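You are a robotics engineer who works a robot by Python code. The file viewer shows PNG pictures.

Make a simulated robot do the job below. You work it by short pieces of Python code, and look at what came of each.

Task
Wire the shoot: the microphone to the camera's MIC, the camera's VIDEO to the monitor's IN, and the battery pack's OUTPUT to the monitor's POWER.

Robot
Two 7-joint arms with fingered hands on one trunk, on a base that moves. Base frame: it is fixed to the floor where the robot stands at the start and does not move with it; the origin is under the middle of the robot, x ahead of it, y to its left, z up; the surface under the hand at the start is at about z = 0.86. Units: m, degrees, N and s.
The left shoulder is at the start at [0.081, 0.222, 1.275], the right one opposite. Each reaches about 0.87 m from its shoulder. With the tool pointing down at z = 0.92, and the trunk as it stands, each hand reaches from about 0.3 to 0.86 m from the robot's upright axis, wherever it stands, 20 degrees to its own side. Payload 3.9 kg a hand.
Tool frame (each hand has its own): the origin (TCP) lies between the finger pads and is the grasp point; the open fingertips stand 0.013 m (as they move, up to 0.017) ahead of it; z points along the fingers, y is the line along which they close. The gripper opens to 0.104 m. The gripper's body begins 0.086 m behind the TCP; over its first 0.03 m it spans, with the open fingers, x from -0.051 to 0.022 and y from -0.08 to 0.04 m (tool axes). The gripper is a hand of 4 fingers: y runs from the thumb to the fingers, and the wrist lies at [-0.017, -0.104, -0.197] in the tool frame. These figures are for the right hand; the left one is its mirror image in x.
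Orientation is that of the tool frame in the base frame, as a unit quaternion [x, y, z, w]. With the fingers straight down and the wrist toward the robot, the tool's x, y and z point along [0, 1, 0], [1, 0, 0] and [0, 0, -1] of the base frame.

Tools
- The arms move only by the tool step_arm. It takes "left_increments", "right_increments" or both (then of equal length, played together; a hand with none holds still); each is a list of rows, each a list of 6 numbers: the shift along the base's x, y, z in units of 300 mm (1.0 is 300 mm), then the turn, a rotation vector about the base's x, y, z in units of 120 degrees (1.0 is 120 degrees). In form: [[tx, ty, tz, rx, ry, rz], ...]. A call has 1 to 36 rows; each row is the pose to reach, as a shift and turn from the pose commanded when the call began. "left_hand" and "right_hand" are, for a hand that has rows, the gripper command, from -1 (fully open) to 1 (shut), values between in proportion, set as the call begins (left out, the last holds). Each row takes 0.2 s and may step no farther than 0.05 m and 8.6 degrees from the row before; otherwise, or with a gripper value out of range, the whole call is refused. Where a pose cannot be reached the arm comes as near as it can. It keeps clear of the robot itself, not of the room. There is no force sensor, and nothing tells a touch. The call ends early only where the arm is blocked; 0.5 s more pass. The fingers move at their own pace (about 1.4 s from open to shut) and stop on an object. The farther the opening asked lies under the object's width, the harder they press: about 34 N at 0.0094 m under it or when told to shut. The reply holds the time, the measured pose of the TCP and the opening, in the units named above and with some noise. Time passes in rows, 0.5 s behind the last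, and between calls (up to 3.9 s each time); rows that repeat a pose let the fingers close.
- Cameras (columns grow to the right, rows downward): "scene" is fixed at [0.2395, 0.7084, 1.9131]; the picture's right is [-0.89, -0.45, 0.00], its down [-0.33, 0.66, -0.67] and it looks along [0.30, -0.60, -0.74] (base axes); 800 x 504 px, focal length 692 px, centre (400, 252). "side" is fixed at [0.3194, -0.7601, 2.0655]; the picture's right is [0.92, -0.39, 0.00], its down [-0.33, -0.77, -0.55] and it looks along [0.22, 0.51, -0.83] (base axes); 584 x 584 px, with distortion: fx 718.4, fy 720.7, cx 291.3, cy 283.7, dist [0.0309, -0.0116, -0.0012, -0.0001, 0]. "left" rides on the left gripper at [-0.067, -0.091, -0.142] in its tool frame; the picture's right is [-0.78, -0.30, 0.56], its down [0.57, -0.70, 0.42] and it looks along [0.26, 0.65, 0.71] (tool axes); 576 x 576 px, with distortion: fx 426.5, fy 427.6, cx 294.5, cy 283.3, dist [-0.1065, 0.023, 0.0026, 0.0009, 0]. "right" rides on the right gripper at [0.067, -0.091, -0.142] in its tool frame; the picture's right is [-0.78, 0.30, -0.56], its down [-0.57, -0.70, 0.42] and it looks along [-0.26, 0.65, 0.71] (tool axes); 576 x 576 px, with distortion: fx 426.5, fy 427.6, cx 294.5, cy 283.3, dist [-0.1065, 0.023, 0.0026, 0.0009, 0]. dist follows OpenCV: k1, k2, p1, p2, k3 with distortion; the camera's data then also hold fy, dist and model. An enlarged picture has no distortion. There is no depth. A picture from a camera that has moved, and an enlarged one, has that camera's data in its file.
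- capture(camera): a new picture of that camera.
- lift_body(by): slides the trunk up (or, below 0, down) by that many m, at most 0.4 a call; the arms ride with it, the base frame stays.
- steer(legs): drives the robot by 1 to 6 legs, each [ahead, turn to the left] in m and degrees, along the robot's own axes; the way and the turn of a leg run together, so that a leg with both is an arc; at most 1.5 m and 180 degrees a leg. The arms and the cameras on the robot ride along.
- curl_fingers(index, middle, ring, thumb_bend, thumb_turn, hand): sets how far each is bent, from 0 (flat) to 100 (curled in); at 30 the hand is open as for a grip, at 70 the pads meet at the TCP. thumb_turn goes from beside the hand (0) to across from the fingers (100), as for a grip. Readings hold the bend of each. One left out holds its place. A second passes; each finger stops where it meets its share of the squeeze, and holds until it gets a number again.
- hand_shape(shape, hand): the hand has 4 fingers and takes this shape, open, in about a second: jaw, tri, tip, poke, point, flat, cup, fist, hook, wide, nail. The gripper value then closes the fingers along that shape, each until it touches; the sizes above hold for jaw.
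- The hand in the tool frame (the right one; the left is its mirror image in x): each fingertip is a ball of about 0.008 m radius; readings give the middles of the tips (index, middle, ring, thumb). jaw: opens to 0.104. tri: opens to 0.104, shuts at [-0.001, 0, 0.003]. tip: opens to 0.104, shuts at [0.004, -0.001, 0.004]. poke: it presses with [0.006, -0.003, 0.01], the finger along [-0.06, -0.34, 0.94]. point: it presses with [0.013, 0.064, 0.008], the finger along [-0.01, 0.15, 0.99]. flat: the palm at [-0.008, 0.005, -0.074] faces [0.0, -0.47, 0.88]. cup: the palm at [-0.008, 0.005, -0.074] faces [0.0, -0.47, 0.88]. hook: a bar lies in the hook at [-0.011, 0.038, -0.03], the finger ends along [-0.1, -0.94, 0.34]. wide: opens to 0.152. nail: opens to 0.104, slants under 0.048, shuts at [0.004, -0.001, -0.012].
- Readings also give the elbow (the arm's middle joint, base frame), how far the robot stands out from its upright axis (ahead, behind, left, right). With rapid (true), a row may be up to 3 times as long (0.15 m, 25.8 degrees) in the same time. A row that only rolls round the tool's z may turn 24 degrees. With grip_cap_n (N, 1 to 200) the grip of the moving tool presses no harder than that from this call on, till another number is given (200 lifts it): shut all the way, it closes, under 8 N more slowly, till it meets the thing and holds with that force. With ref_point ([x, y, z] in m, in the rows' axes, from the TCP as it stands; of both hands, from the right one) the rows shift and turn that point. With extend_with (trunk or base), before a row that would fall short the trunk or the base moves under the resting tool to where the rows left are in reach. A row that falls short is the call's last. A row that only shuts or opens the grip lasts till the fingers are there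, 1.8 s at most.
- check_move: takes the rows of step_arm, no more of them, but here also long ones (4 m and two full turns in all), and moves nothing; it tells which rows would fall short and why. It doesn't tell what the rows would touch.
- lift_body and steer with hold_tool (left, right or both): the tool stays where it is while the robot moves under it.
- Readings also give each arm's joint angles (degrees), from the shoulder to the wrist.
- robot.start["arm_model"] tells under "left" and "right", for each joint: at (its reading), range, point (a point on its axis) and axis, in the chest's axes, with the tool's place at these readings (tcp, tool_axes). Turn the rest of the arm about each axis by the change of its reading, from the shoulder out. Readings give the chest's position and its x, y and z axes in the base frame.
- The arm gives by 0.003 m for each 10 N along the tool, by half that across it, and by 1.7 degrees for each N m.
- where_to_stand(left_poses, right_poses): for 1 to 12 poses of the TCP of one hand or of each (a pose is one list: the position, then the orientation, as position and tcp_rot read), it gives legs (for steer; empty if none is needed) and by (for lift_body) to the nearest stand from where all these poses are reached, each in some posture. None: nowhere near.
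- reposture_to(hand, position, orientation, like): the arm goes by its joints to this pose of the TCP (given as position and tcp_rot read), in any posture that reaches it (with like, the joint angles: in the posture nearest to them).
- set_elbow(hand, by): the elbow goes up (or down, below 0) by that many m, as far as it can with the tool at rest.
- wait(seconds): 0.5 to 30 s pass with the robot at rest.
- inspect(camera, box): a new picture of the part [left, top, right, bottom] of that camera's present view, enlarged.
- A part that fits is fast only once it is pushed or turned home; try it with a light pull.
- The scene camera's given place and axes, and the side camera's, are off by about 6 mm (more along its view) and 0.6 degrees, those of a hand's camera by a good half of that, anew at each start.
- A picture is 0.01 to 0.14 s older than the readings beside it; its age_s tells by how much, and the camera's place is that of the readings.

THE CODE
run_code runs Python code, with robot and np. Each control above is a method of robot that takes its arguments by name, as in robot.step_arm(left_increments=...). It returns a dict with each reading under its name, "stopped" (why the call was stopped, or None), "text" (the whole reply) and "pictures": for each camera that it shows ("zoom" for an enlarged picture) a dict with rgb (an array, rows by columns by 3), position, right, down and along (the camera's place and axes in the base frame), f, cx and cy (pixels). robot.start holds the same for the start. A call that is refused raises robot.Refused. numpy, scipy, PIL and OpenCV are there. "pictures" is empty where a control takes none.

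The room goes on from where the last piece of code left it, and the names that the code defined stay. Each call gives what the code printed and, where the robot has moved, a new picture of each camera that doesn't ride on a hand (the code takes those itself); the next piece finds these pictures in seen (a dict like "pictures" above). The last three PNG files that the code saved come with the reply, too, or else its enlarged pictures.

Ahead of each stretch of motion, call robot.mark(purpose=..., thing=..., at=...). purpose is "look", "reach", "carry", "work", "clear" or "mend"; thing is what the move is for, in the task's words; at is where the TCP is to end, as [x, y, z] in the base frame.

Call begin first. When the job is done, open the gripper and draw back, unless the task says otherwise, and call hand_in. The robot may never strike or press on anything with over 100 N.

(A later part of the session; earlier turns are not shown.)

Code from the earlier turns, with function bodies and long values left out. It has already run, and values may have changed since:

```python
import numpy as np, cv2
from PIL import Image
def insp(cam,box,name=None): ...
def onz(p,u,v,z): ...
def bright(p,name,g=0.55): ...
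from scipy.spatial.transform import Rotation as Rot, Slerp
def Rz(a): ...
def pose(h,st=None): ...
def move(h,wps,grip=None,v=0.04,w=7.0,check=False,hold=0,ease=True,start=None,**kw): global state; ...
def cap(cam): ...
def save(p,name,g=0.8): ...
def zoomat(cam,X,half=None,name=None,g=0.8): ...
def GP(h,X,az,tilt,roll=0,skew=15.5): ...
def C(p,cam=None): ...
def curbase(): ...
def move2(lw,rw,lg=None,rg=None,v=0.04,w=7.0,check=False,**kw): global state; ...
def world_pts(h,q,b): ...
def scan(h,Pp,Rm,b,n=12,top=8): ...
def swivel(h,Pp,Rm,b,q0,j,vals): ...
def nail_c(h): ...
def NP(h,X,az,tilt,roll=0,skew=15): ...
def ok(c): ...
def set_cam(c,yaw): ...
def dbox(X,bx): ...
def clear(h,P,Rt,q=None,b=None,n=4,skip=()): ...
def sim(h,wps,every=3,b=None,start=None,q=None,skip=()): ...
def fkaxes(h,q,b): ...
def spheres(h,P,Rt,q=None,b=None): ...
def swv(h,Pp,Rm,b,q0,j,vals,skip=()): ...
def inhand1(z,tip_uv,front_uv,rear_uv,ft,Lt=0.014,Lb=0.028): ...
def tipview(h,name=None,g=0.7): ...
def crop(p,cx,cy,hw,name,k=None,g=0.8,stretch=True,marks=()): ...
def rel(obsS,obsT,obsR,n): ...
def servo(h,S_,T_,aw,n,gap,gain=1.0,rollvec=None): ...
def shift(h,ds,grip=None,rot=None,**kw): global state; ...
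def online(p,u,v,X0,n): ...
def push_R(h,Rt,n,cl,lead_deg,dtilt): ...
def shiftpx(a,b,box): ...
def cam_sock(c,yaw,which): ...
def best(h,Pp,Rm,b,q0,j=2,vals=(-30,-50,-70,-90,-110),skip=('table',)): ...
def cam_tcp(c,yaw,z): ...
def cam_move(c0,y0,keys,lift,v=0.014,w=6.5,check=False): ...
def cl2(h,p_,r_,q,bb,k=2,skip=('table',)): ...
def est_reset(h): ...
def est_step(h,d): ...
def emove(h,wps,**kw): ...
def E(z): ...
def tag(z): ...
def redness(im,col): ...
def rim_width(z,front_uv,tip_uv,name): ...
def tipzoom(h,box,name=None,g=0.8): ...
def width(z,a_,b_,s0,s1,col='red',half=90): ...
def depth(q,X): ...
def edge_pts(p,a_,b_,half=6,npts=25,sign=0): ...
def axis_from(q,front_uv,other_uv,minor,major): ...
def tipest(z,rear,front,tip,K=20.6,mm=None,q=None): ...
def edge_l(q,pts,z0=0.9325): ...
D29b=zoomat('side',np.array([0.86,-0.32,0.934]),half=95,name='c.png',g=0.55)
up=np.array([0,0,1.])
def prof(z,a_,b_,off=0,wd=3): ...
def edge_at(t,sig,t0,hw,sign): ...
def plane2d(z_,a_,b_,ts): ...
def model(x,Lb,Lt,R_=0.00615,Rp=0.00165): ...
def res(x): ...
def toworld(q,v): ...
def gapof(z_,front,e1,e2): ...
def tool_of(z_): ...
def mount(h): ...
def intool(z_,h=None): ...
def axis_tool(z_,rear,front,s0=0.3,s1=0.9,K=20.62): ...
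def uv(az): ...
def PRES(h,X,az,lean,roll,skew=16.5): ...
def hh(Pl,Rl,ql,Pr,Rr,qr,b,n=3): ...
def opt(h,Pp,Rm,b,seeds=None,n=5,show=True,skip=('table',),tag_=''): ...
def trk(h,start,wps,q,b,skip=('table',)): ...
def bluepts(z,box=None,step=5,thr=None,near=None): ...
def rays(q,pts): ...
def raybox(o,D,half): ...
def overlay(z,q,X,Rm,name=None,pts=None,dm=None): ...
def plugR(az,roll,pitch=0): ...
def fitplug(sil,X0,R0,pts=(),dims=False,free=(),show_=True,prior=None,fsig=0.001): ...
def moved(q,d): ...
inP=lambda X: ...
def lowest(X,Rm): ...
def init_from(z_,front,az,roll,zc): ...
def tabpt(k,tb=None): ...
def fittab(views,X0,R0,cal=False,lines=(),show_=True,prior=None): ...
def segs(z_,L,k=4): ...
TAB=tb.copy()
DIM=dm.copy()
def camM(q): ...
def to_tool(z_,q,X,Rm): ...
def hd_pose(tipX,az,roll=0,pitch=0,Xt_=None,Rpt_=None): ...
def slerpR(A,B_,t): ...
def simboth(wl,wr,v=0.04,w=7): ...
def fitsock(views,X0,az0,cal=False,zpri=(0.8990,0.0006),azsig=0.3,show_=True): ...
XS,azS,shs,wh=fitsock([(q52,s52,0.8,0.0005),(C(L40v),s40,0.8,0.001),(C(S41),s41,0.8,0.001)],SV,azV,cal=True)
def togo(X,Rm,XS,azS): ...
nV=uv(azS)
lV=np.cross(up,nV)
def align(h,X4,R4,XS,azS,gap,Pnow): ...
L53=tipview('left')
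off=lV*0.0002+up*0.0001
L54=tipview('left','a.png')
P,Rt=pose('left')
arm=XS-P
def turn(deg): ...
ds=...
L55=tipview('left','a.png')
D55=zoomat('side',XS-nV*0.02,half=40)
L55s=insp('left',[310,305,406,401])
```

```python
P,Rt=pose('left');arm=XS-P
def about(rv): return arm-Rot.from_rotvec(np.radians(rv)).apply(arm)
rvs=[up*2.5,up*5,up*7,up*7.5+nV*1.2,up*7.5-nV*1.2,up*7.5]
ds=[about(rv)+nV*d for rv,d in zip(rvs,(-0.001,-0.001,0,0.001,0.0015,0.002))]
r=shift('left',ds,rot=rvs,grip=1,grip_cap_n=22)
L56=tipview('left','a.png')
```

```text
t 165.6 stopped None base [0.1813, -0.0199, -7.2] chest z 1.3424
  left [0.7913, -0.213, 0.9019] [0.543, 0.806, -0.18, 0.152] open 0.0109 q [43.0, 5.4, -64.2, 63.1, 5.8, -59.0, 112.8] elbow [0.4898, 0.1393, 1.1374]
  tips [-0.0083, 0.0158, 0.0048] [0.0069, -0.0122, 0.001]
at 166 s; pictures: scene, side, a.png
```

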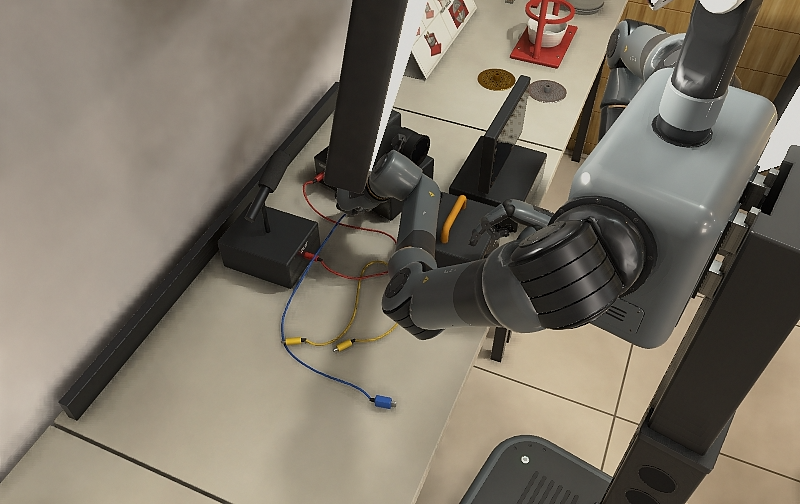

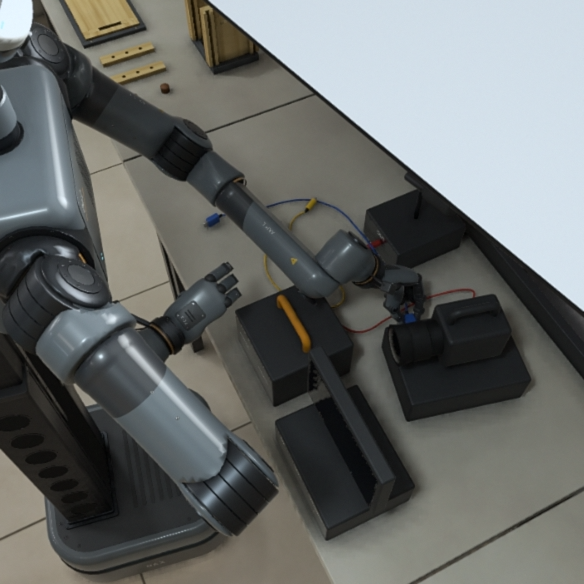

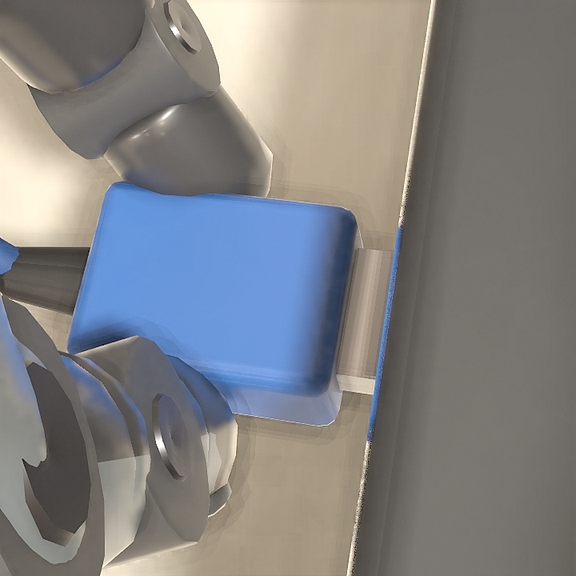

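```python
D56=zoomat('side',XS-nV*0.02,half=40);crop(D56,292,270,70,'a.png')
L56s=insp('left',[280,320,376,416]);L56s['cam']='left';L56s['pose']=pose('left');bright(L56s,'b.png',0.9)
Image.fromarray(np.vstack([np.hstack([(255*(z_['rgb'][170:450,60:500]/255)**1.1).astype(np.uint8) for z_ in zs_]) for zs_ in((L53,L54),(L55,L56))])).resize((1760,1120),Image.LANCZOS).save('c.png')
```

```text
a.png origin 222 200 scale 5
at 166 s; pictures: a.png, b.png, c.png
```

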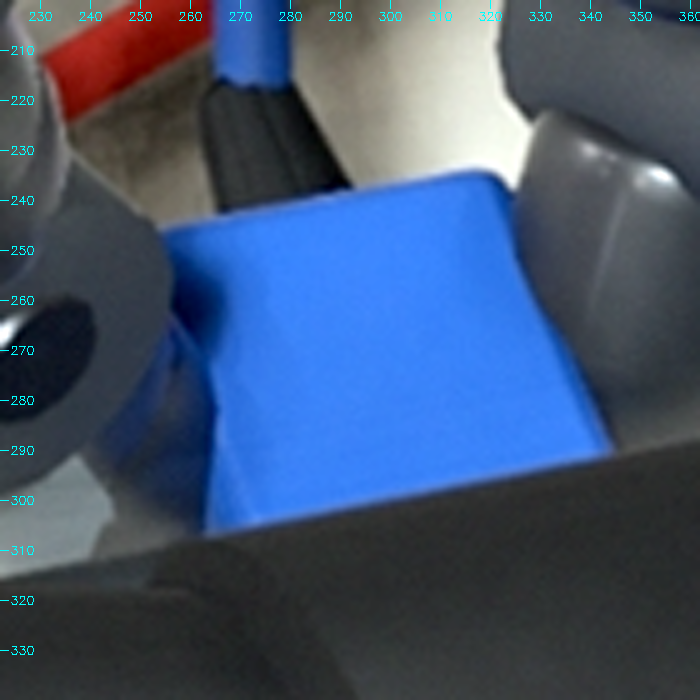

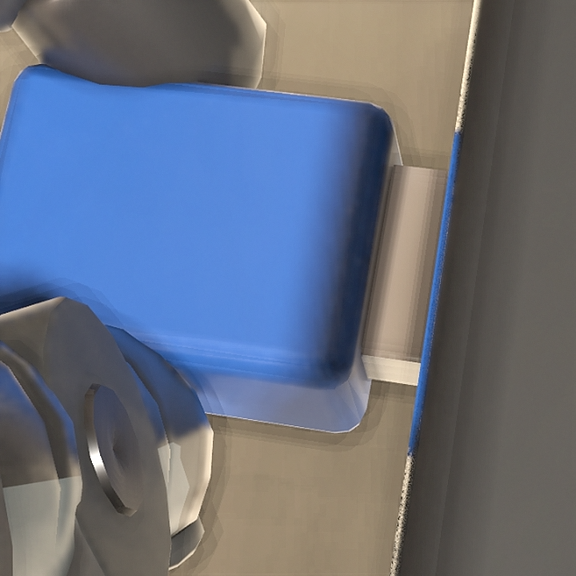

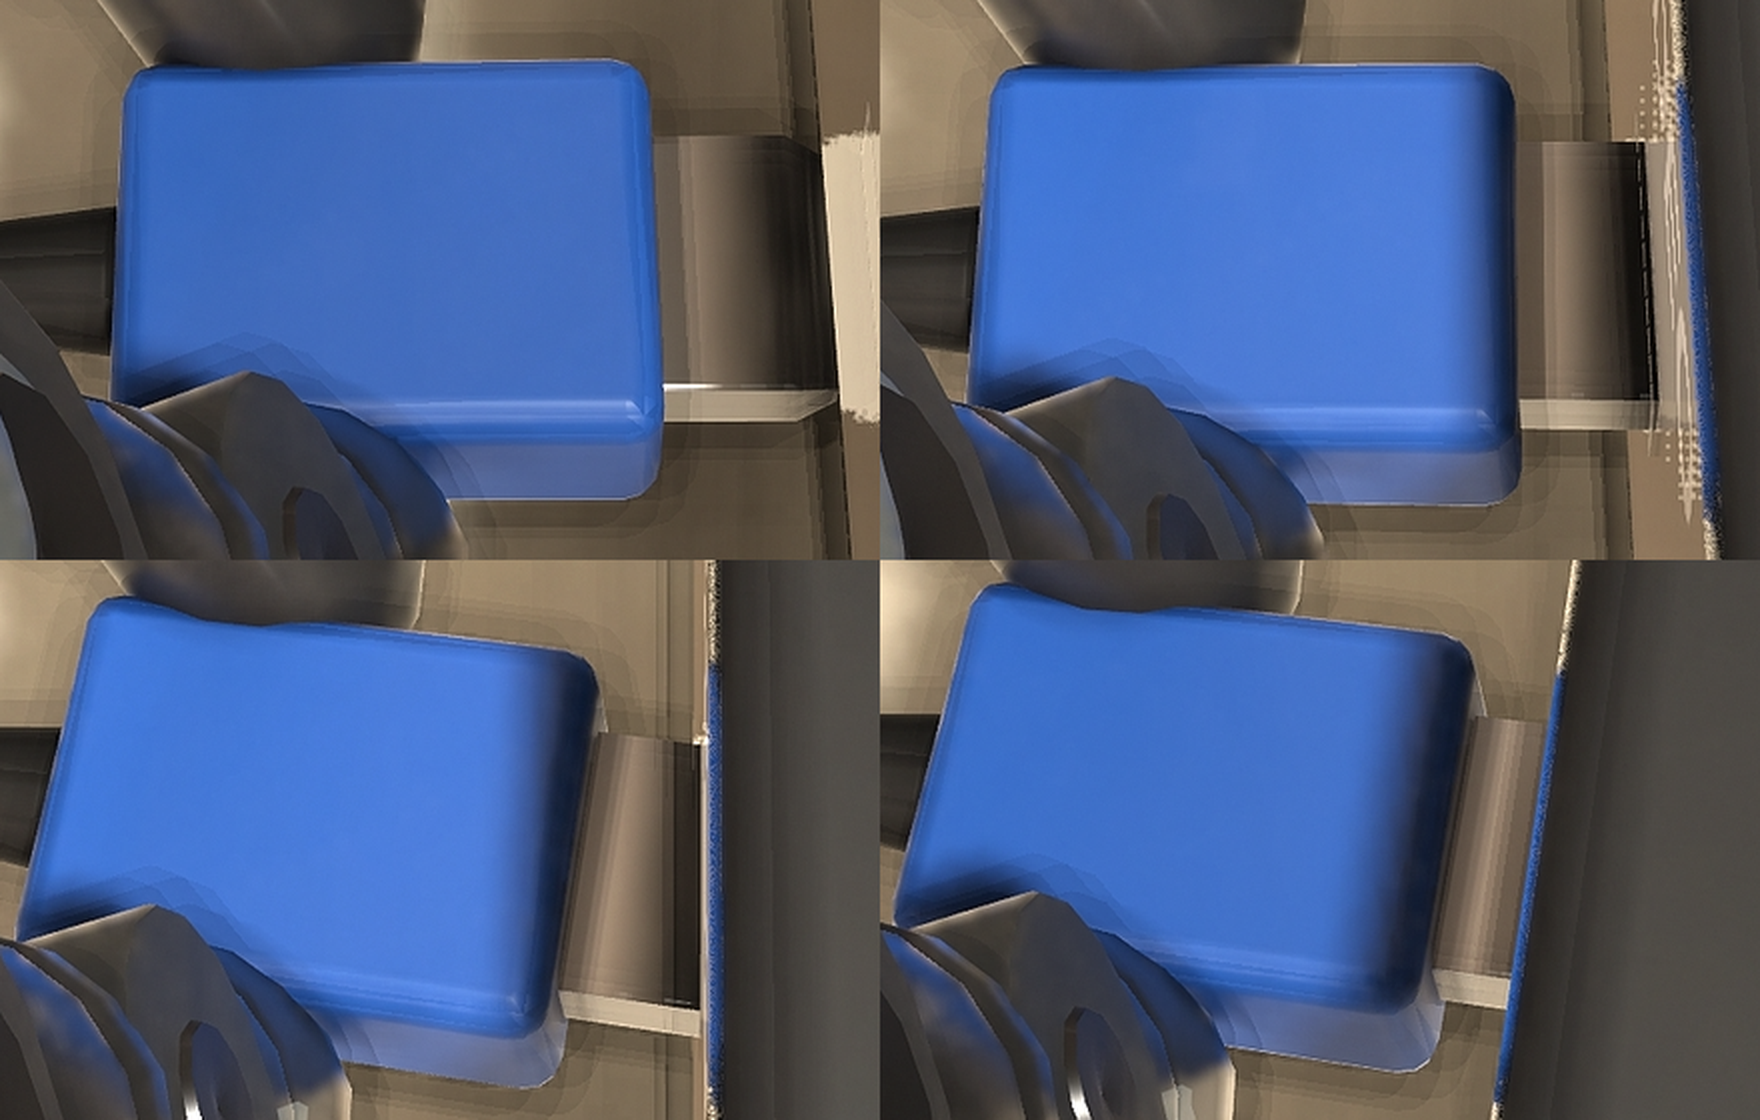

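```python
def posefit(Lz,edgesL,Dz,edgesD,ptsL,ptsD,edge,X0,R0):
    qv=C(Lz);views=[(qv,ptsL,1.2,0.0008)];ln=[(0,segs(Lz,edgesL,5),0.7e-4)]
    if Dz is not None: views.append((C(Dz),ptsD,1.2,0.0004));ln.append((1,segs(Dz,edgesD,4),1.5e-4))
    X,Rm,sh,_,_=fittab(views,X0,R0,lines=ln);qv=moved(qv,sh[0])
    Ed=np.array([onz(qv,*u,0.931) for u in edge_pts(Lz,*edge,half=8,sign=0)]);pf=np.polyfit((Ed-XS)@lV,(Ed-XS)@nV,1)
    print('  top edge n',round(pf[1]*1e3,2),'slope deg',round(np.degrees(pf[0]),2),'tab end rel socket n,l,z',np.round((X+Rm[:,0]*TAB[3]-XS)@np.c_[nV,lV,up]*1e3,2));return X,Rm,qv
X0=XS-nV*0.0065;R0=plugR(azS,0)
X6,R6,q6=posefit(L56s,[((200,85),(360,101)),((12,90),(2,135)),((220,416),(335,431)),((368,398),(369,385))],D56,[((258,245),(312,234.5)),((334,268),(343,288))],{'B++':(400,165),'B-+':(363,355),'B--':(371,379)},{'N':(271,219)},((472,10),(457,125)),X0,R0)
overlay(L56s,q6,X6,R6,'a.png')
X5,R5,q5=posefit(L54,[((270,202.5),(355,202.5)),((114,225),(106,330)),((280,420),(360,421)),((377,220),(377.5,235))],None,None,{'B-+':(380,370),'B--':(380,384.5)},None,((451,10),(462,190)),X0,R0)
X5,R5,q5=posefit(L53,[((270,201.5),(365,200.5)),((121.5,222),(118,330)),((305,418.5),(372,417.5)),((384,215),(385.5,235))],None,None,{'C++':(453,237),'C--':(460,380)},None,((516,10),(528,190)),X0,R0)
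```

```text
shoulder [ 0.7894 -0.2325  0.8995] az -101.0 pitch 2.2 roll -1.0 rms 1.22 shifts [[-0.4, 0.4, 0.1], [0.1, -0.1, -0.0]] 
  top edge n 0.98 slope deg -0.63 tab end rel socket n,l,z [ 4.46 -1.08  0.9 ]
shoulder [ 0.7904 -0.2309  0.9002] az -101.5 pitch 0.4 roll -0.3 rms 0.57 shifts [[0.0, -0.0, -0.0]] 
  top edge n 0.57 slope deg 0.04 tab end rel socket n,l,z [ 2.73 -0.52  1.32]
shoulder [ 0.792  -0.2246  0.8987] az -100.4 pitch 0.4 roll 0.8 rms 0.54 shifts [[-0.0, -0.0, -0.0]] 
  top edge n -1.05 slope deg 0.21 tab end rel socket n,l,z [-3.75  0.1  -0.23]
at 166 s; pictures: a.png
```

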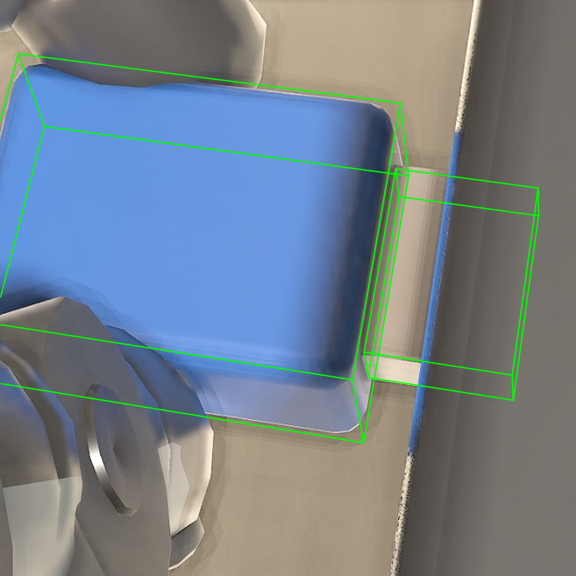

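```python
r=shift('left',[up*0.001,up*0.002+lV*0.0005,up*0.0022+lV*0.0012,up*0.0012+lV*0.0012,up*0.0014+lV*0.0003])
L57=tipview('left','a.png')
```

```text
t 167.1 stopped None base [0.1813, -0.0199, -7.2] chest z 1.3424
  left [0.7916, -0.2129, 0.9021] [0.543, 0.806, -0.18, 0.152] open 0.0107 q [43.0, 5.6, -64.1, 63.5, 5.8, -59.2, 112.6] elbow [0.4909, 0.1393, 1.1371]
  tips [-0.0083, 0.0158, 0.0048] [0.0057, -0.0116, 0.0011]
at 167 s; pictures: scene, side, a.png
```

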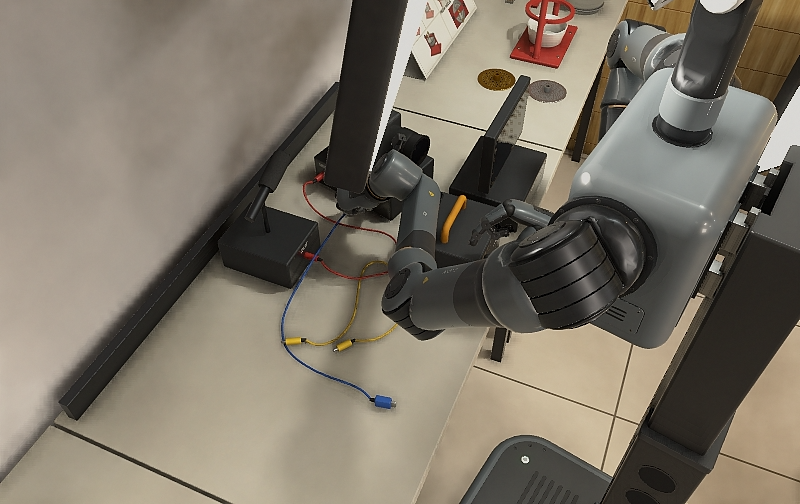

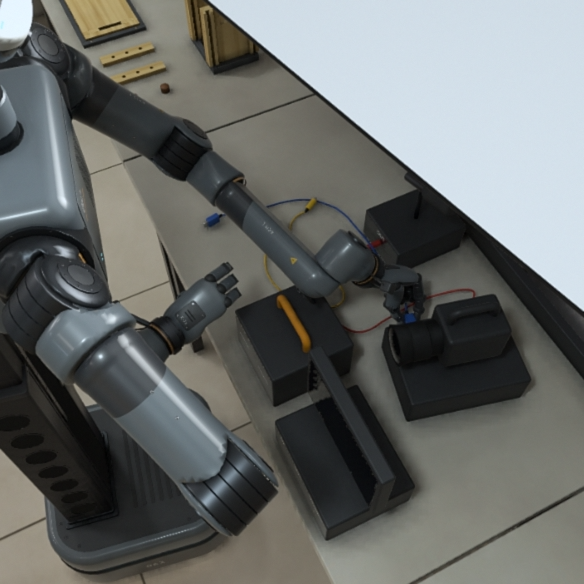

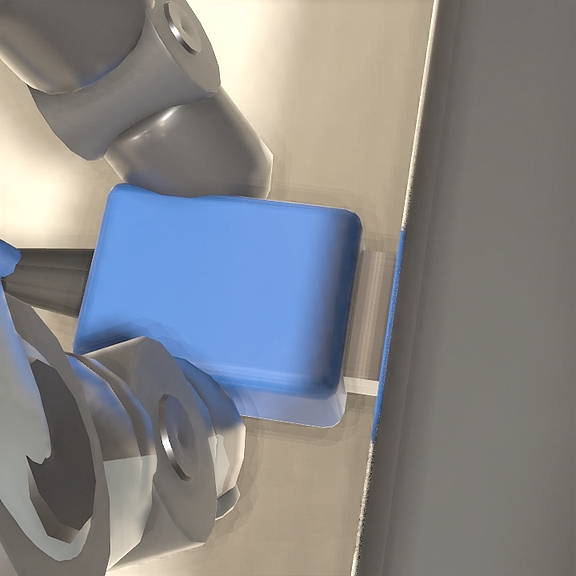

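```python
P,Rt=pose('left');arm=XS-P
rvs=[up*1,up*2.5,up*0.5,up*2.5,up*1,up*1.5]
ds=[about(rv)+nV*d+up*z_ for rv,d,z_ in zip(rvs,(0.0015,0.003,0.004,0.0045,0.005,0.005),(0,-0.0007,0,0.0007,0,0))]
r=shift('left',ds,rot=rvs,grip=1,grip_cap_n=24)
L58=tipview('left','a.png')
D58=zoomat('side',np.array([0.86,-0.32,0.934]),half=95);print(shiftpx(D29b,D58,(60,400,250,560)),shiftpx(D29b,D58,(380,330,520,480)))
```

```text
t 168.7 stopped None base [0.1813, -0.0199, -7.2] chest z 1.3424
  left [0.7899, -0.2176, 0.9038] [0.534, 0.812, -0.177, 0.154] open 0.0115 q [43.2, 4.1, -63.9, 62.1, 4.9, -60.1, 114.0] elbow [0.4858, 0.1341, 1.133]
  tips [-0.0083, 0.0158, 0.0048] [0.0076, -0.0118, 0.0013]
((0.0231627367107734, -0.04575323169699175), 0.8666759596516689) ((0.053302906359633084, 0.02608213729794784), 0.9390759424147782)
at 169 s; pictures: scene, side, a.png
```

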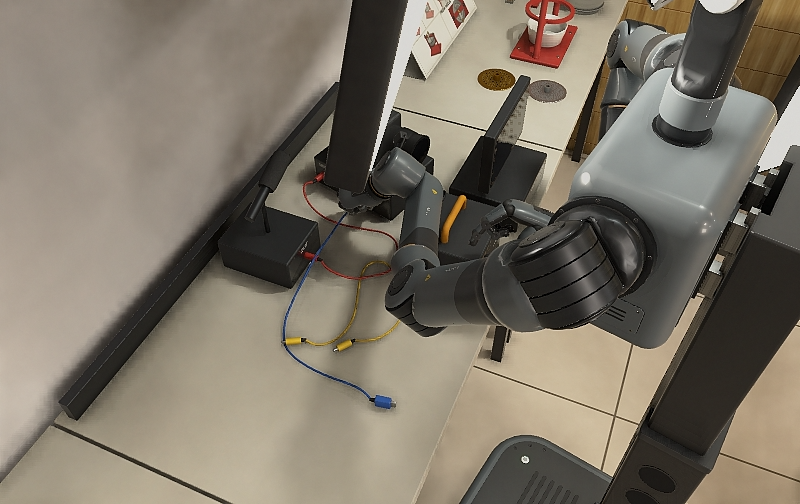

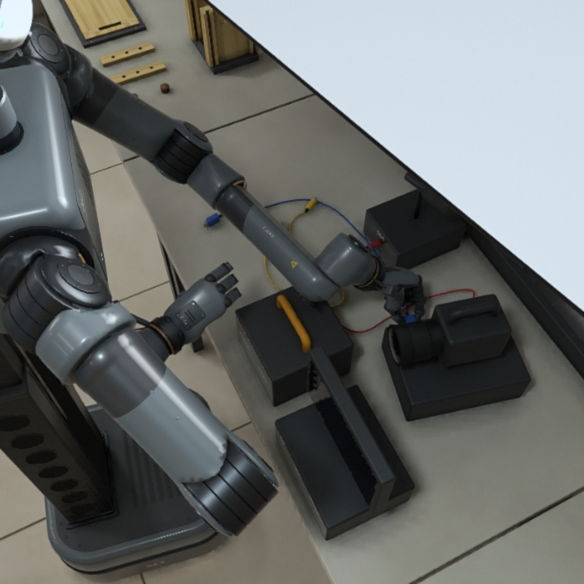

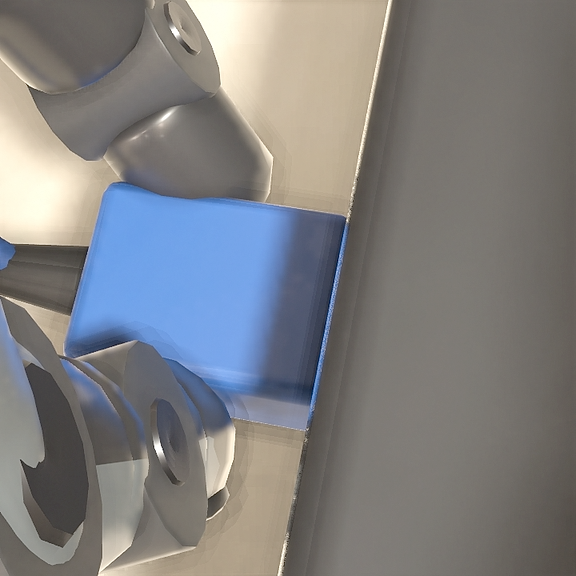

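```python
D58z=zoomat('side',XS-nV*0.02,half=40);crop(D58z,292,270,70,'a.png')
def gap_rear(Lz,rear,edge):
    q=C(Lz);Ed=np.array([onz(q,*u,0.931) for u in edge_pts(Lz,*edge,half=8)]);Rr_=np.array([onz(q,*u,0.8989+0.0046) for u in edge_pts(Lz,*rear,half=6,npts=8)])
    ne=np.median((Ed-XS)@nV);nr=np.median((Rr_-XS)@nV);return round((ne-nr-DIM[0])*1e3,2),round(ne*1e3,2),round(float((q['position']-XS)@nV*1e3),1)
print(gap_rear(L53,((121.5,222),(119,272)),((516,10),(528,190))),gap_rear(L54,((114,222),(110,272)),((451,10),(462,190))),gap_rear(L56,((104,198),(93,240)),((434,10),(407,190))),gap_rear(L57,((108,198),(97,240)),((435,10),(409,190))),gap_rear(L58,((101,200),(91,240)),((388,10),(355,190))))
```

```text
a.png origin 222 200 scale 5
(np.float64(11.44), np.float64(-1.26), -15.4) (np.float64(6.75), np.float64(0.47), -7.9) (np.float64(5.38), np.float64(1.3), 9.3) (np.float64(5.41), np.float64(0.47), 8.3) (np.float64(1.33), np.float64(0.33), 14.4)
at 169 s; pictures: a.png
```

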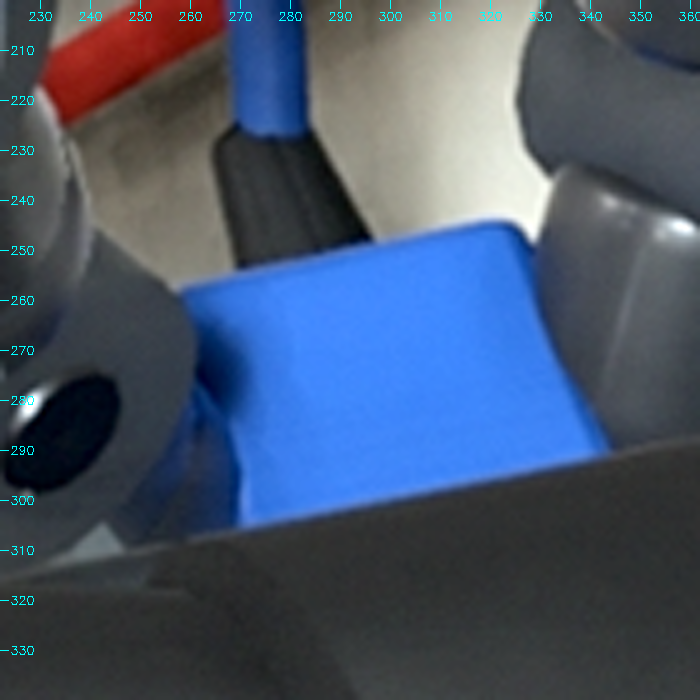

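```python
P,Rt=pose('left');arm=XS-P
rvs=[up*1,up*-0.7,up*1,up*0]
ds=[about(rv)+nV*d+up*z_ for rv,d,z_ in zip(rvs,(0.0015,0.0025,0.003,0.003),(-0.0006,0,0.0006,0))]
r=shift('left',ds,rot=rvs,grip=1,grip_cap_n=24)
L59=tipview('left','a.png');print(gap_rear(L59,((99,200),(89,240)),((372,10),(339,190))))
```

```text
t 169.8 stopped None base [0.1813, -0.0199, -7.2] chest z 1.3419
  left [0.7899, -0.2185, 0.9037] [0.531, 0.814, -0.173, 0.156] open 0.0115 q [43.4, 3.4, -63.9, 61.3, 4.3, -60.4, 114.4] elbow [0.4882, 0.128, 1.1376]
  tips [-0.0083, 0.0158, 0.0048] [0.0076, -0.0118, 0.0013]
(np.float64(0.68), np.float64(1.92), 18.3)
at 170 s; pictures: scene, side, a.png
```

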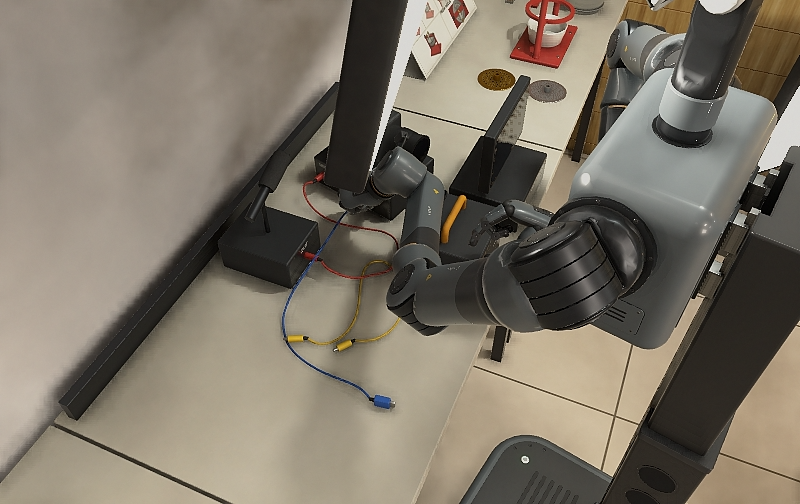

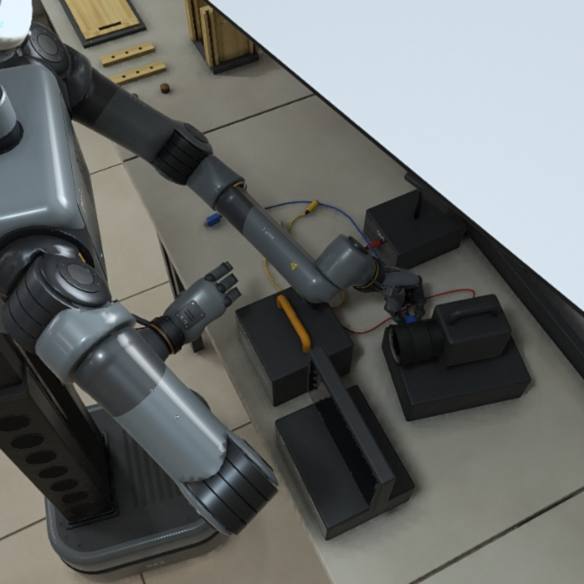

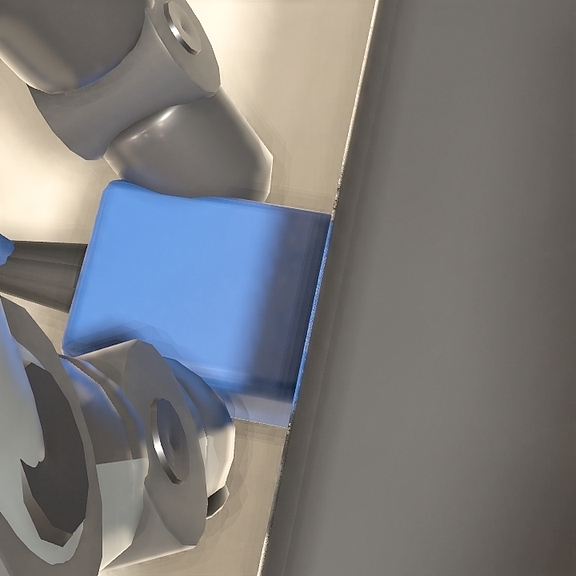

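```python
D59z=zoomat('side',XS-nV*0.02,half=40)
def side_gap(Dz,a_,b_):
    pts=edge_pts(Dz,a_,b_,half=5,npts=8);o,D=rays(C(Dz),pts)
    from scipy.optimize import brentq
    g=lambda gap:np.median(raybox(plugR(azS,0).T@(o-(XS-nV*gap))+[DIM[0]/2,0,0],D@plugR(azS,0),DIM[:3]/2-DIM[3])-DIM[3])
    return round(brentq(g,-0.004,0.009)*1e3,2)
print(side_gap(D56,(262,244),(310,235)),side_gap(D58z,(264,256),(315,245)),side_gap(D59z,(264,257),(315,246)))
Image.fromarray(np.hstack([D58z['rgb'][200:330,220:360],D59z['rgb'][200:330,220:360]])).resize((1400,650),Image.LANCZOS).save('a.png')
D59=zoomat('side',np.array([0.86,-0.32,0.934]),half=95);print(shiftpx(D29b,D59,(60,400,250,560)),shiftpx(D29b,D59,(380,330,520,480)))
S59=zoomat('scene',XS,half=42,name='b.png',g=0.6)
```

```text
4.75 1.38 0.5
((0.011458446922191001, 0.036336238776328855), 0.8435472398996353) ((0.07224970413415122, -0.11446524379176992), 0.8838197165948374)
at 170 s; pictures: a.png, b.png
```

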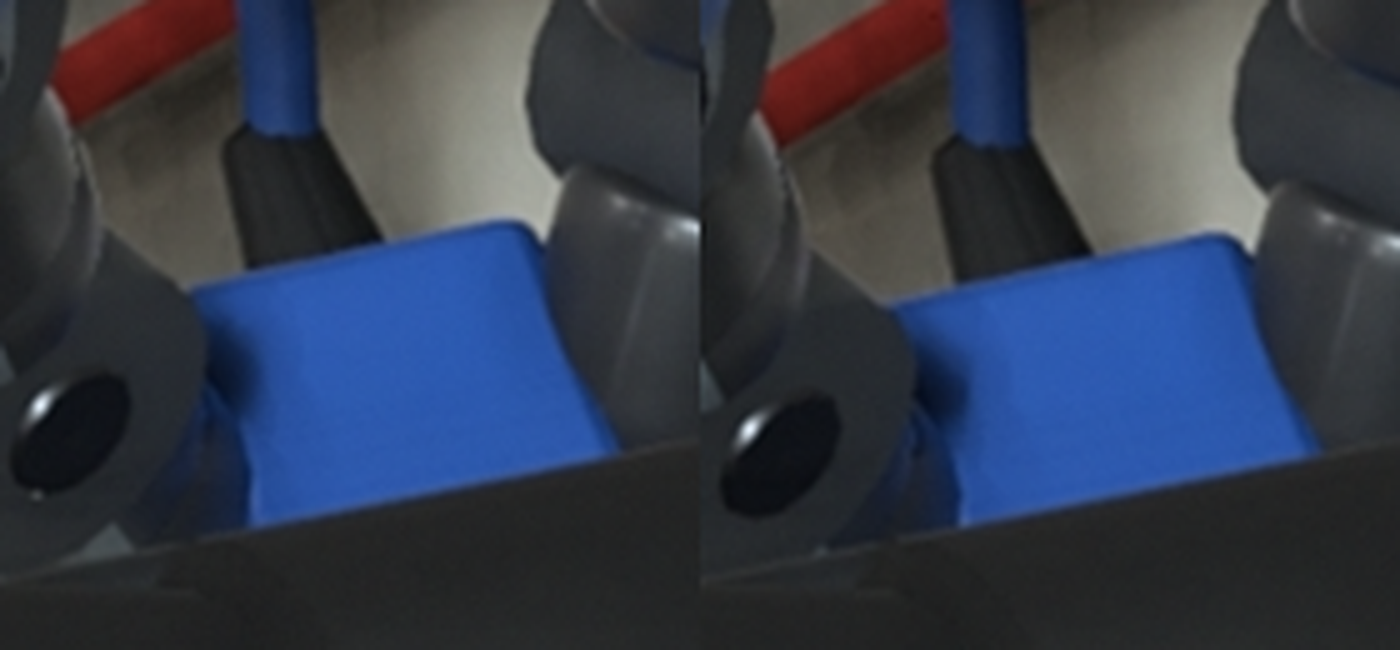

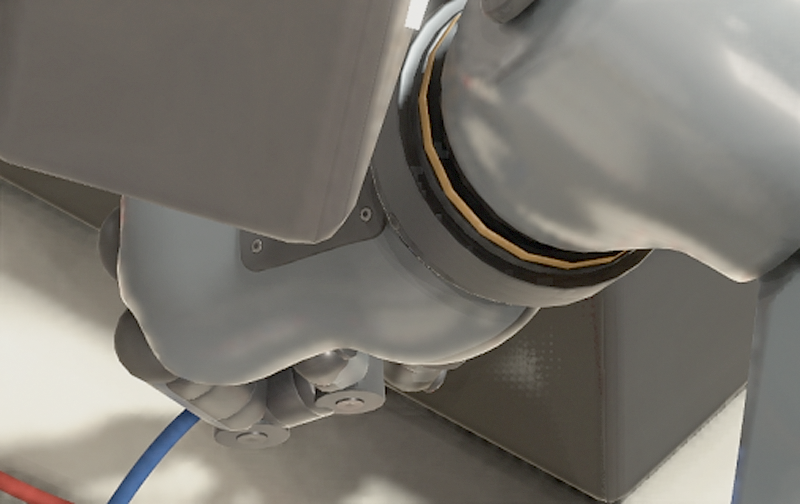

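```python
P,Rt=pose('left');arm=XS-P
rvs=[up*1.3,up*2.3,up*1.0]
ds=[about(rv)+nV*d+up*z_ for rv,d,z_ in zip(rvs,(0.0007,0.001,0.001),(0.0005,-0.0005,0))]
r=shift('left',ds,rot=rvs,grip=1,grip_cap_n=24)
L60=tipview('left','a.png');print(gap_rear(L60,((99,200),(89,240)),((372,10),(337,190))));D60z=zoomat('side',XS-nV*0.02,half=40);print(side_gap(D60z,(264,258),(315,247)))
```

```text
t 170.7 stopped None base [0.1813, -0.0199, -7.2] chest z 1.3423
  left [0.7897, -0.2188, 0.9036] [0.524, 0.819, -0.173, 0.156] open 0.0113 q [44.1, 3.6, -65.2, 61.3, 5.0, -60.9, 116.3] elbow [0.488, 0.1294, 1.1404]
  tips [-0.0083, 0.0158, 0.0048] [0.0064, -0.0114, 0.0011]
(np.float64(0.54), np.float64(0.44), 18.5)
0.46
at 171 s; pictures: scene, side, a.png
```

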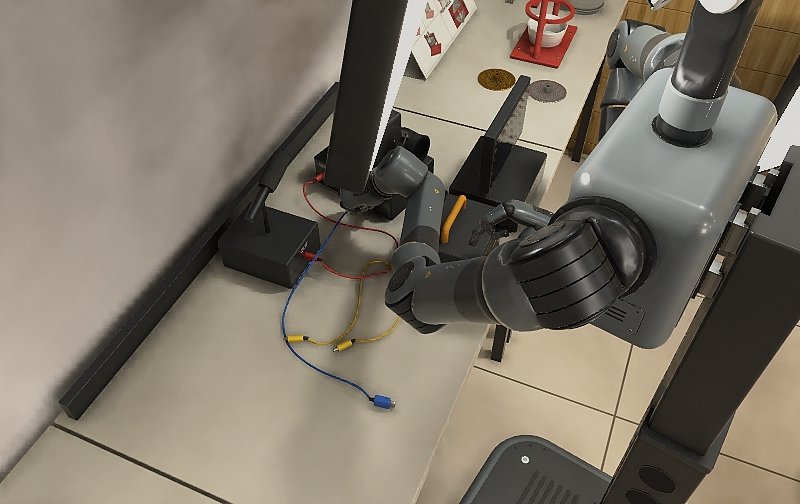

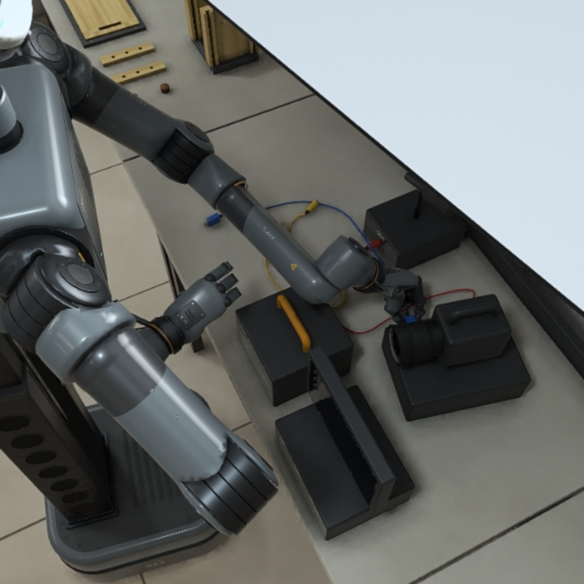

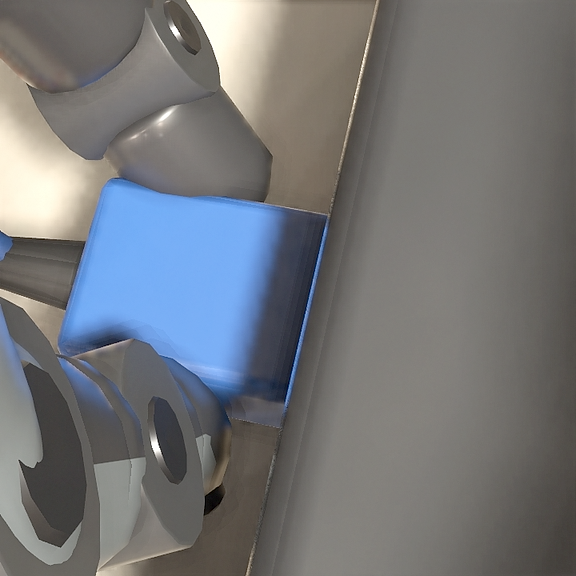

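```python
P,Rt=pose('left');arm=XS-P
rvs=[up*-2,up*-5,up*-8,up*-9]
ds=[about(rv)-nV*d for rv,d in zip(rvs,(0.004,0.009,0.0135,0.0155))]
robot.mark(purpose='work',thing='light pull on the video cable plug in the camera VIDEO',at=[float(x) for x in P-nV*0.005])
r=shift('left',ds,rot=rvs,grip=1,grip_cap_n=6)
L61=tipview('left','a.png');L61s=insp('left',[300,310,396,406]);bright(L61s,'b.png',0.7);D61z=zoomat('side',XS-nV*0.02,half=40);print(side_gap(D61z,(264,258),(315,247)))
```

```text
t 172.0 stopped None base [0.1813, -0.0198, -7.3] chest z 1.3433
  left [0.7914, -0.2148, 0.9026] [0.589, 0.772, -0.19, 0.142] open 0.0121 q [43.9, 8.2, -64.9, 65.0, 10.4, -54.7, 106.3] elbow [0.4955, 0.152, 1.1438]
  tips [-0.0081, 0.0136, 0.0048] [0.0033, -0.0149, 0.003]
0.72
at 172 s; pictures: scene, side, a.png, b.png
```

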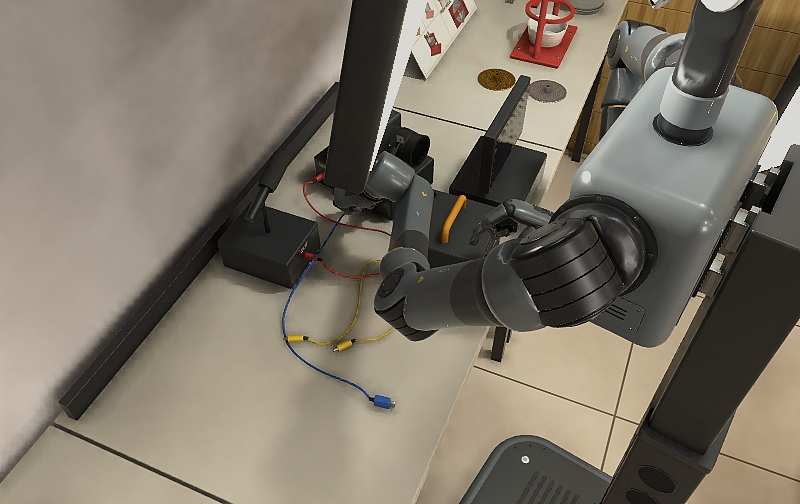

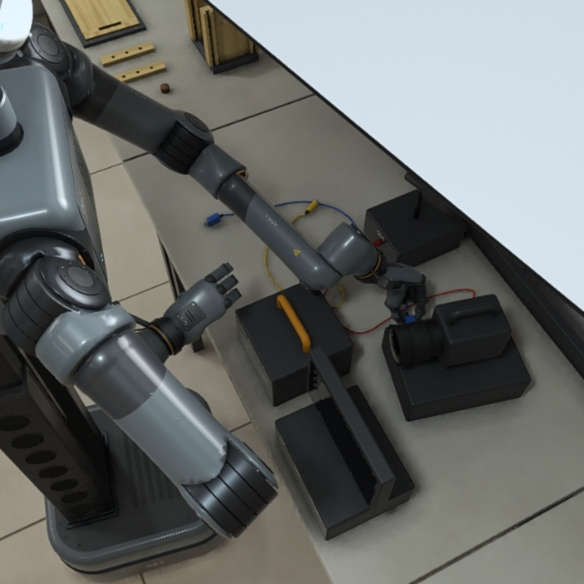

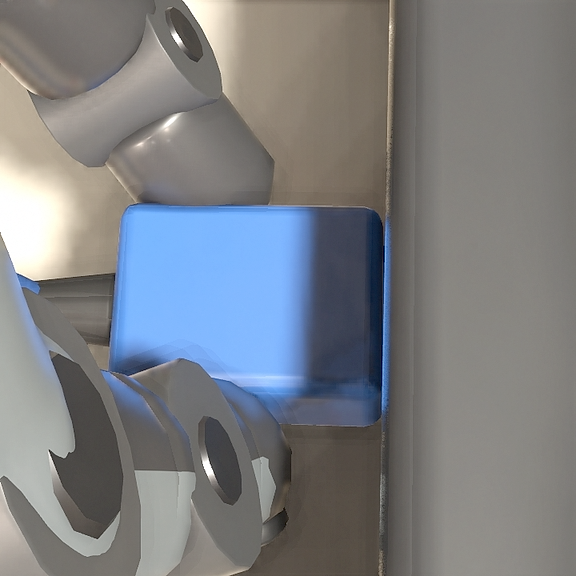

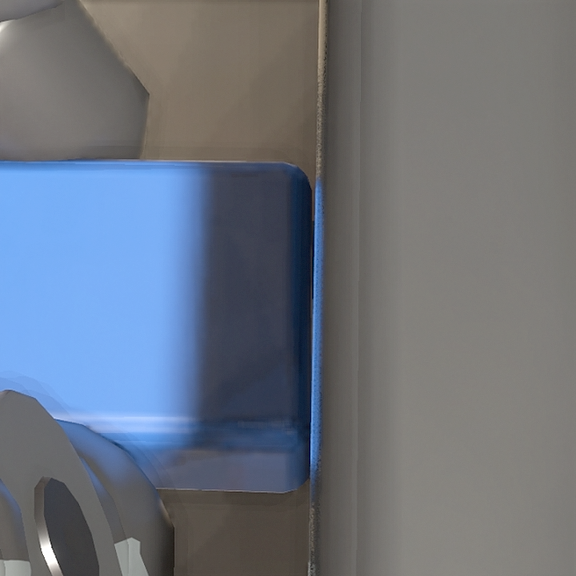

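```python
P,Rt=pose('left');uz=-Rt[:,2]
w1=[(P+up*0.012+uz*0.004,Rt),(P+up*0.045-nV*0.012-lV*0.012,Rt),GP('left',[0.755,-0.14,0.985],-108,28,0,20)]
sim('left',w1,1,skip=('table',));c=move('left',w1,check=True,v=0.03);assert ok(c)
robot.mark(purpose='clear',thing='video cable plug in the camera VIDEO',at=[float(x) for x in w1[-1][0]])
r=move('left',w1,v=0.03,grip=0.42,grip_cap_n=20)
L62=cap('left');L62['cam']='left';L62['pose']=pose('left');save(L62,'c.png');L62v=zoomat('left',XS-nV*0.012,name='a.png',g=0.7)
S62=zoomat('scene',np.array([0.68,0.06,0.87]),half=130,name='b.png')
```

```text
0 [ 44   9 -64  68  11 -57 105] 0.0 elb [0.5  0.16 1.14] [(0.031, 'j6', 'bath'), (0.033, 'thumb', 'cam'), (0.036, 'fore0.85', 'bath')]
1 [ 43  14 -62  78  12 -62 104] 0.0 elb [0.5  0.18 1.14] [(0.05, 'j6', 'bath'), (0.056, 'ringpip', 'mic'), (0.061, 'fore0.85', 'bath')]
2 [ 42  21 -61  88  18 -63  97] 0.0 elb [0.5  0.22 1.15] [(0.055, 'ringpip', 'mic'), (0.073, 'knuck', 'boom2'), (0.076, 'j6', 'bath')]
3 [ 40  28 -59  96  24 -62  90] 0.0 elb [0.5  0.25 1.15] [(0.06, 'ringpip', 'mic'), (0.077, 'knuck', 'boom2'), (0.079, 'idxpip', 'boom2')]
4 [ 39  30 -58  98  26 -62  88] 0.0 elb [0.5  0.27 1.16] [(0.062, 'ringpip', 'mic'), (0.079, 'knuck', 'boom2'), (0.08, 'idxpip', 'mic')]
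6 rows: every row is in reach
left fingertips at the last pose, as now bent (base frame): [[0.768, -0.144, 0.984], [0.76, -0.099, 1.033], [0.757, -0.078, 1.032], [0.738, -0.133, 0.986]]
t 173.7 stopped None base [0.1813, -0.0199, -7.2] chest z 1.3428
  left [0.7539, -0.1338, 0.9872] [0.675, 0.698, -0.216, 0.106] open 0.0317 q [38.5, 30.3, -57.6, 99.2, 25.7, -62.7, 87.3] elbow [0.4965, 0.2675, 1.15]
at 174 s; pictures: scene, side, c.png, a.png, b.png
```

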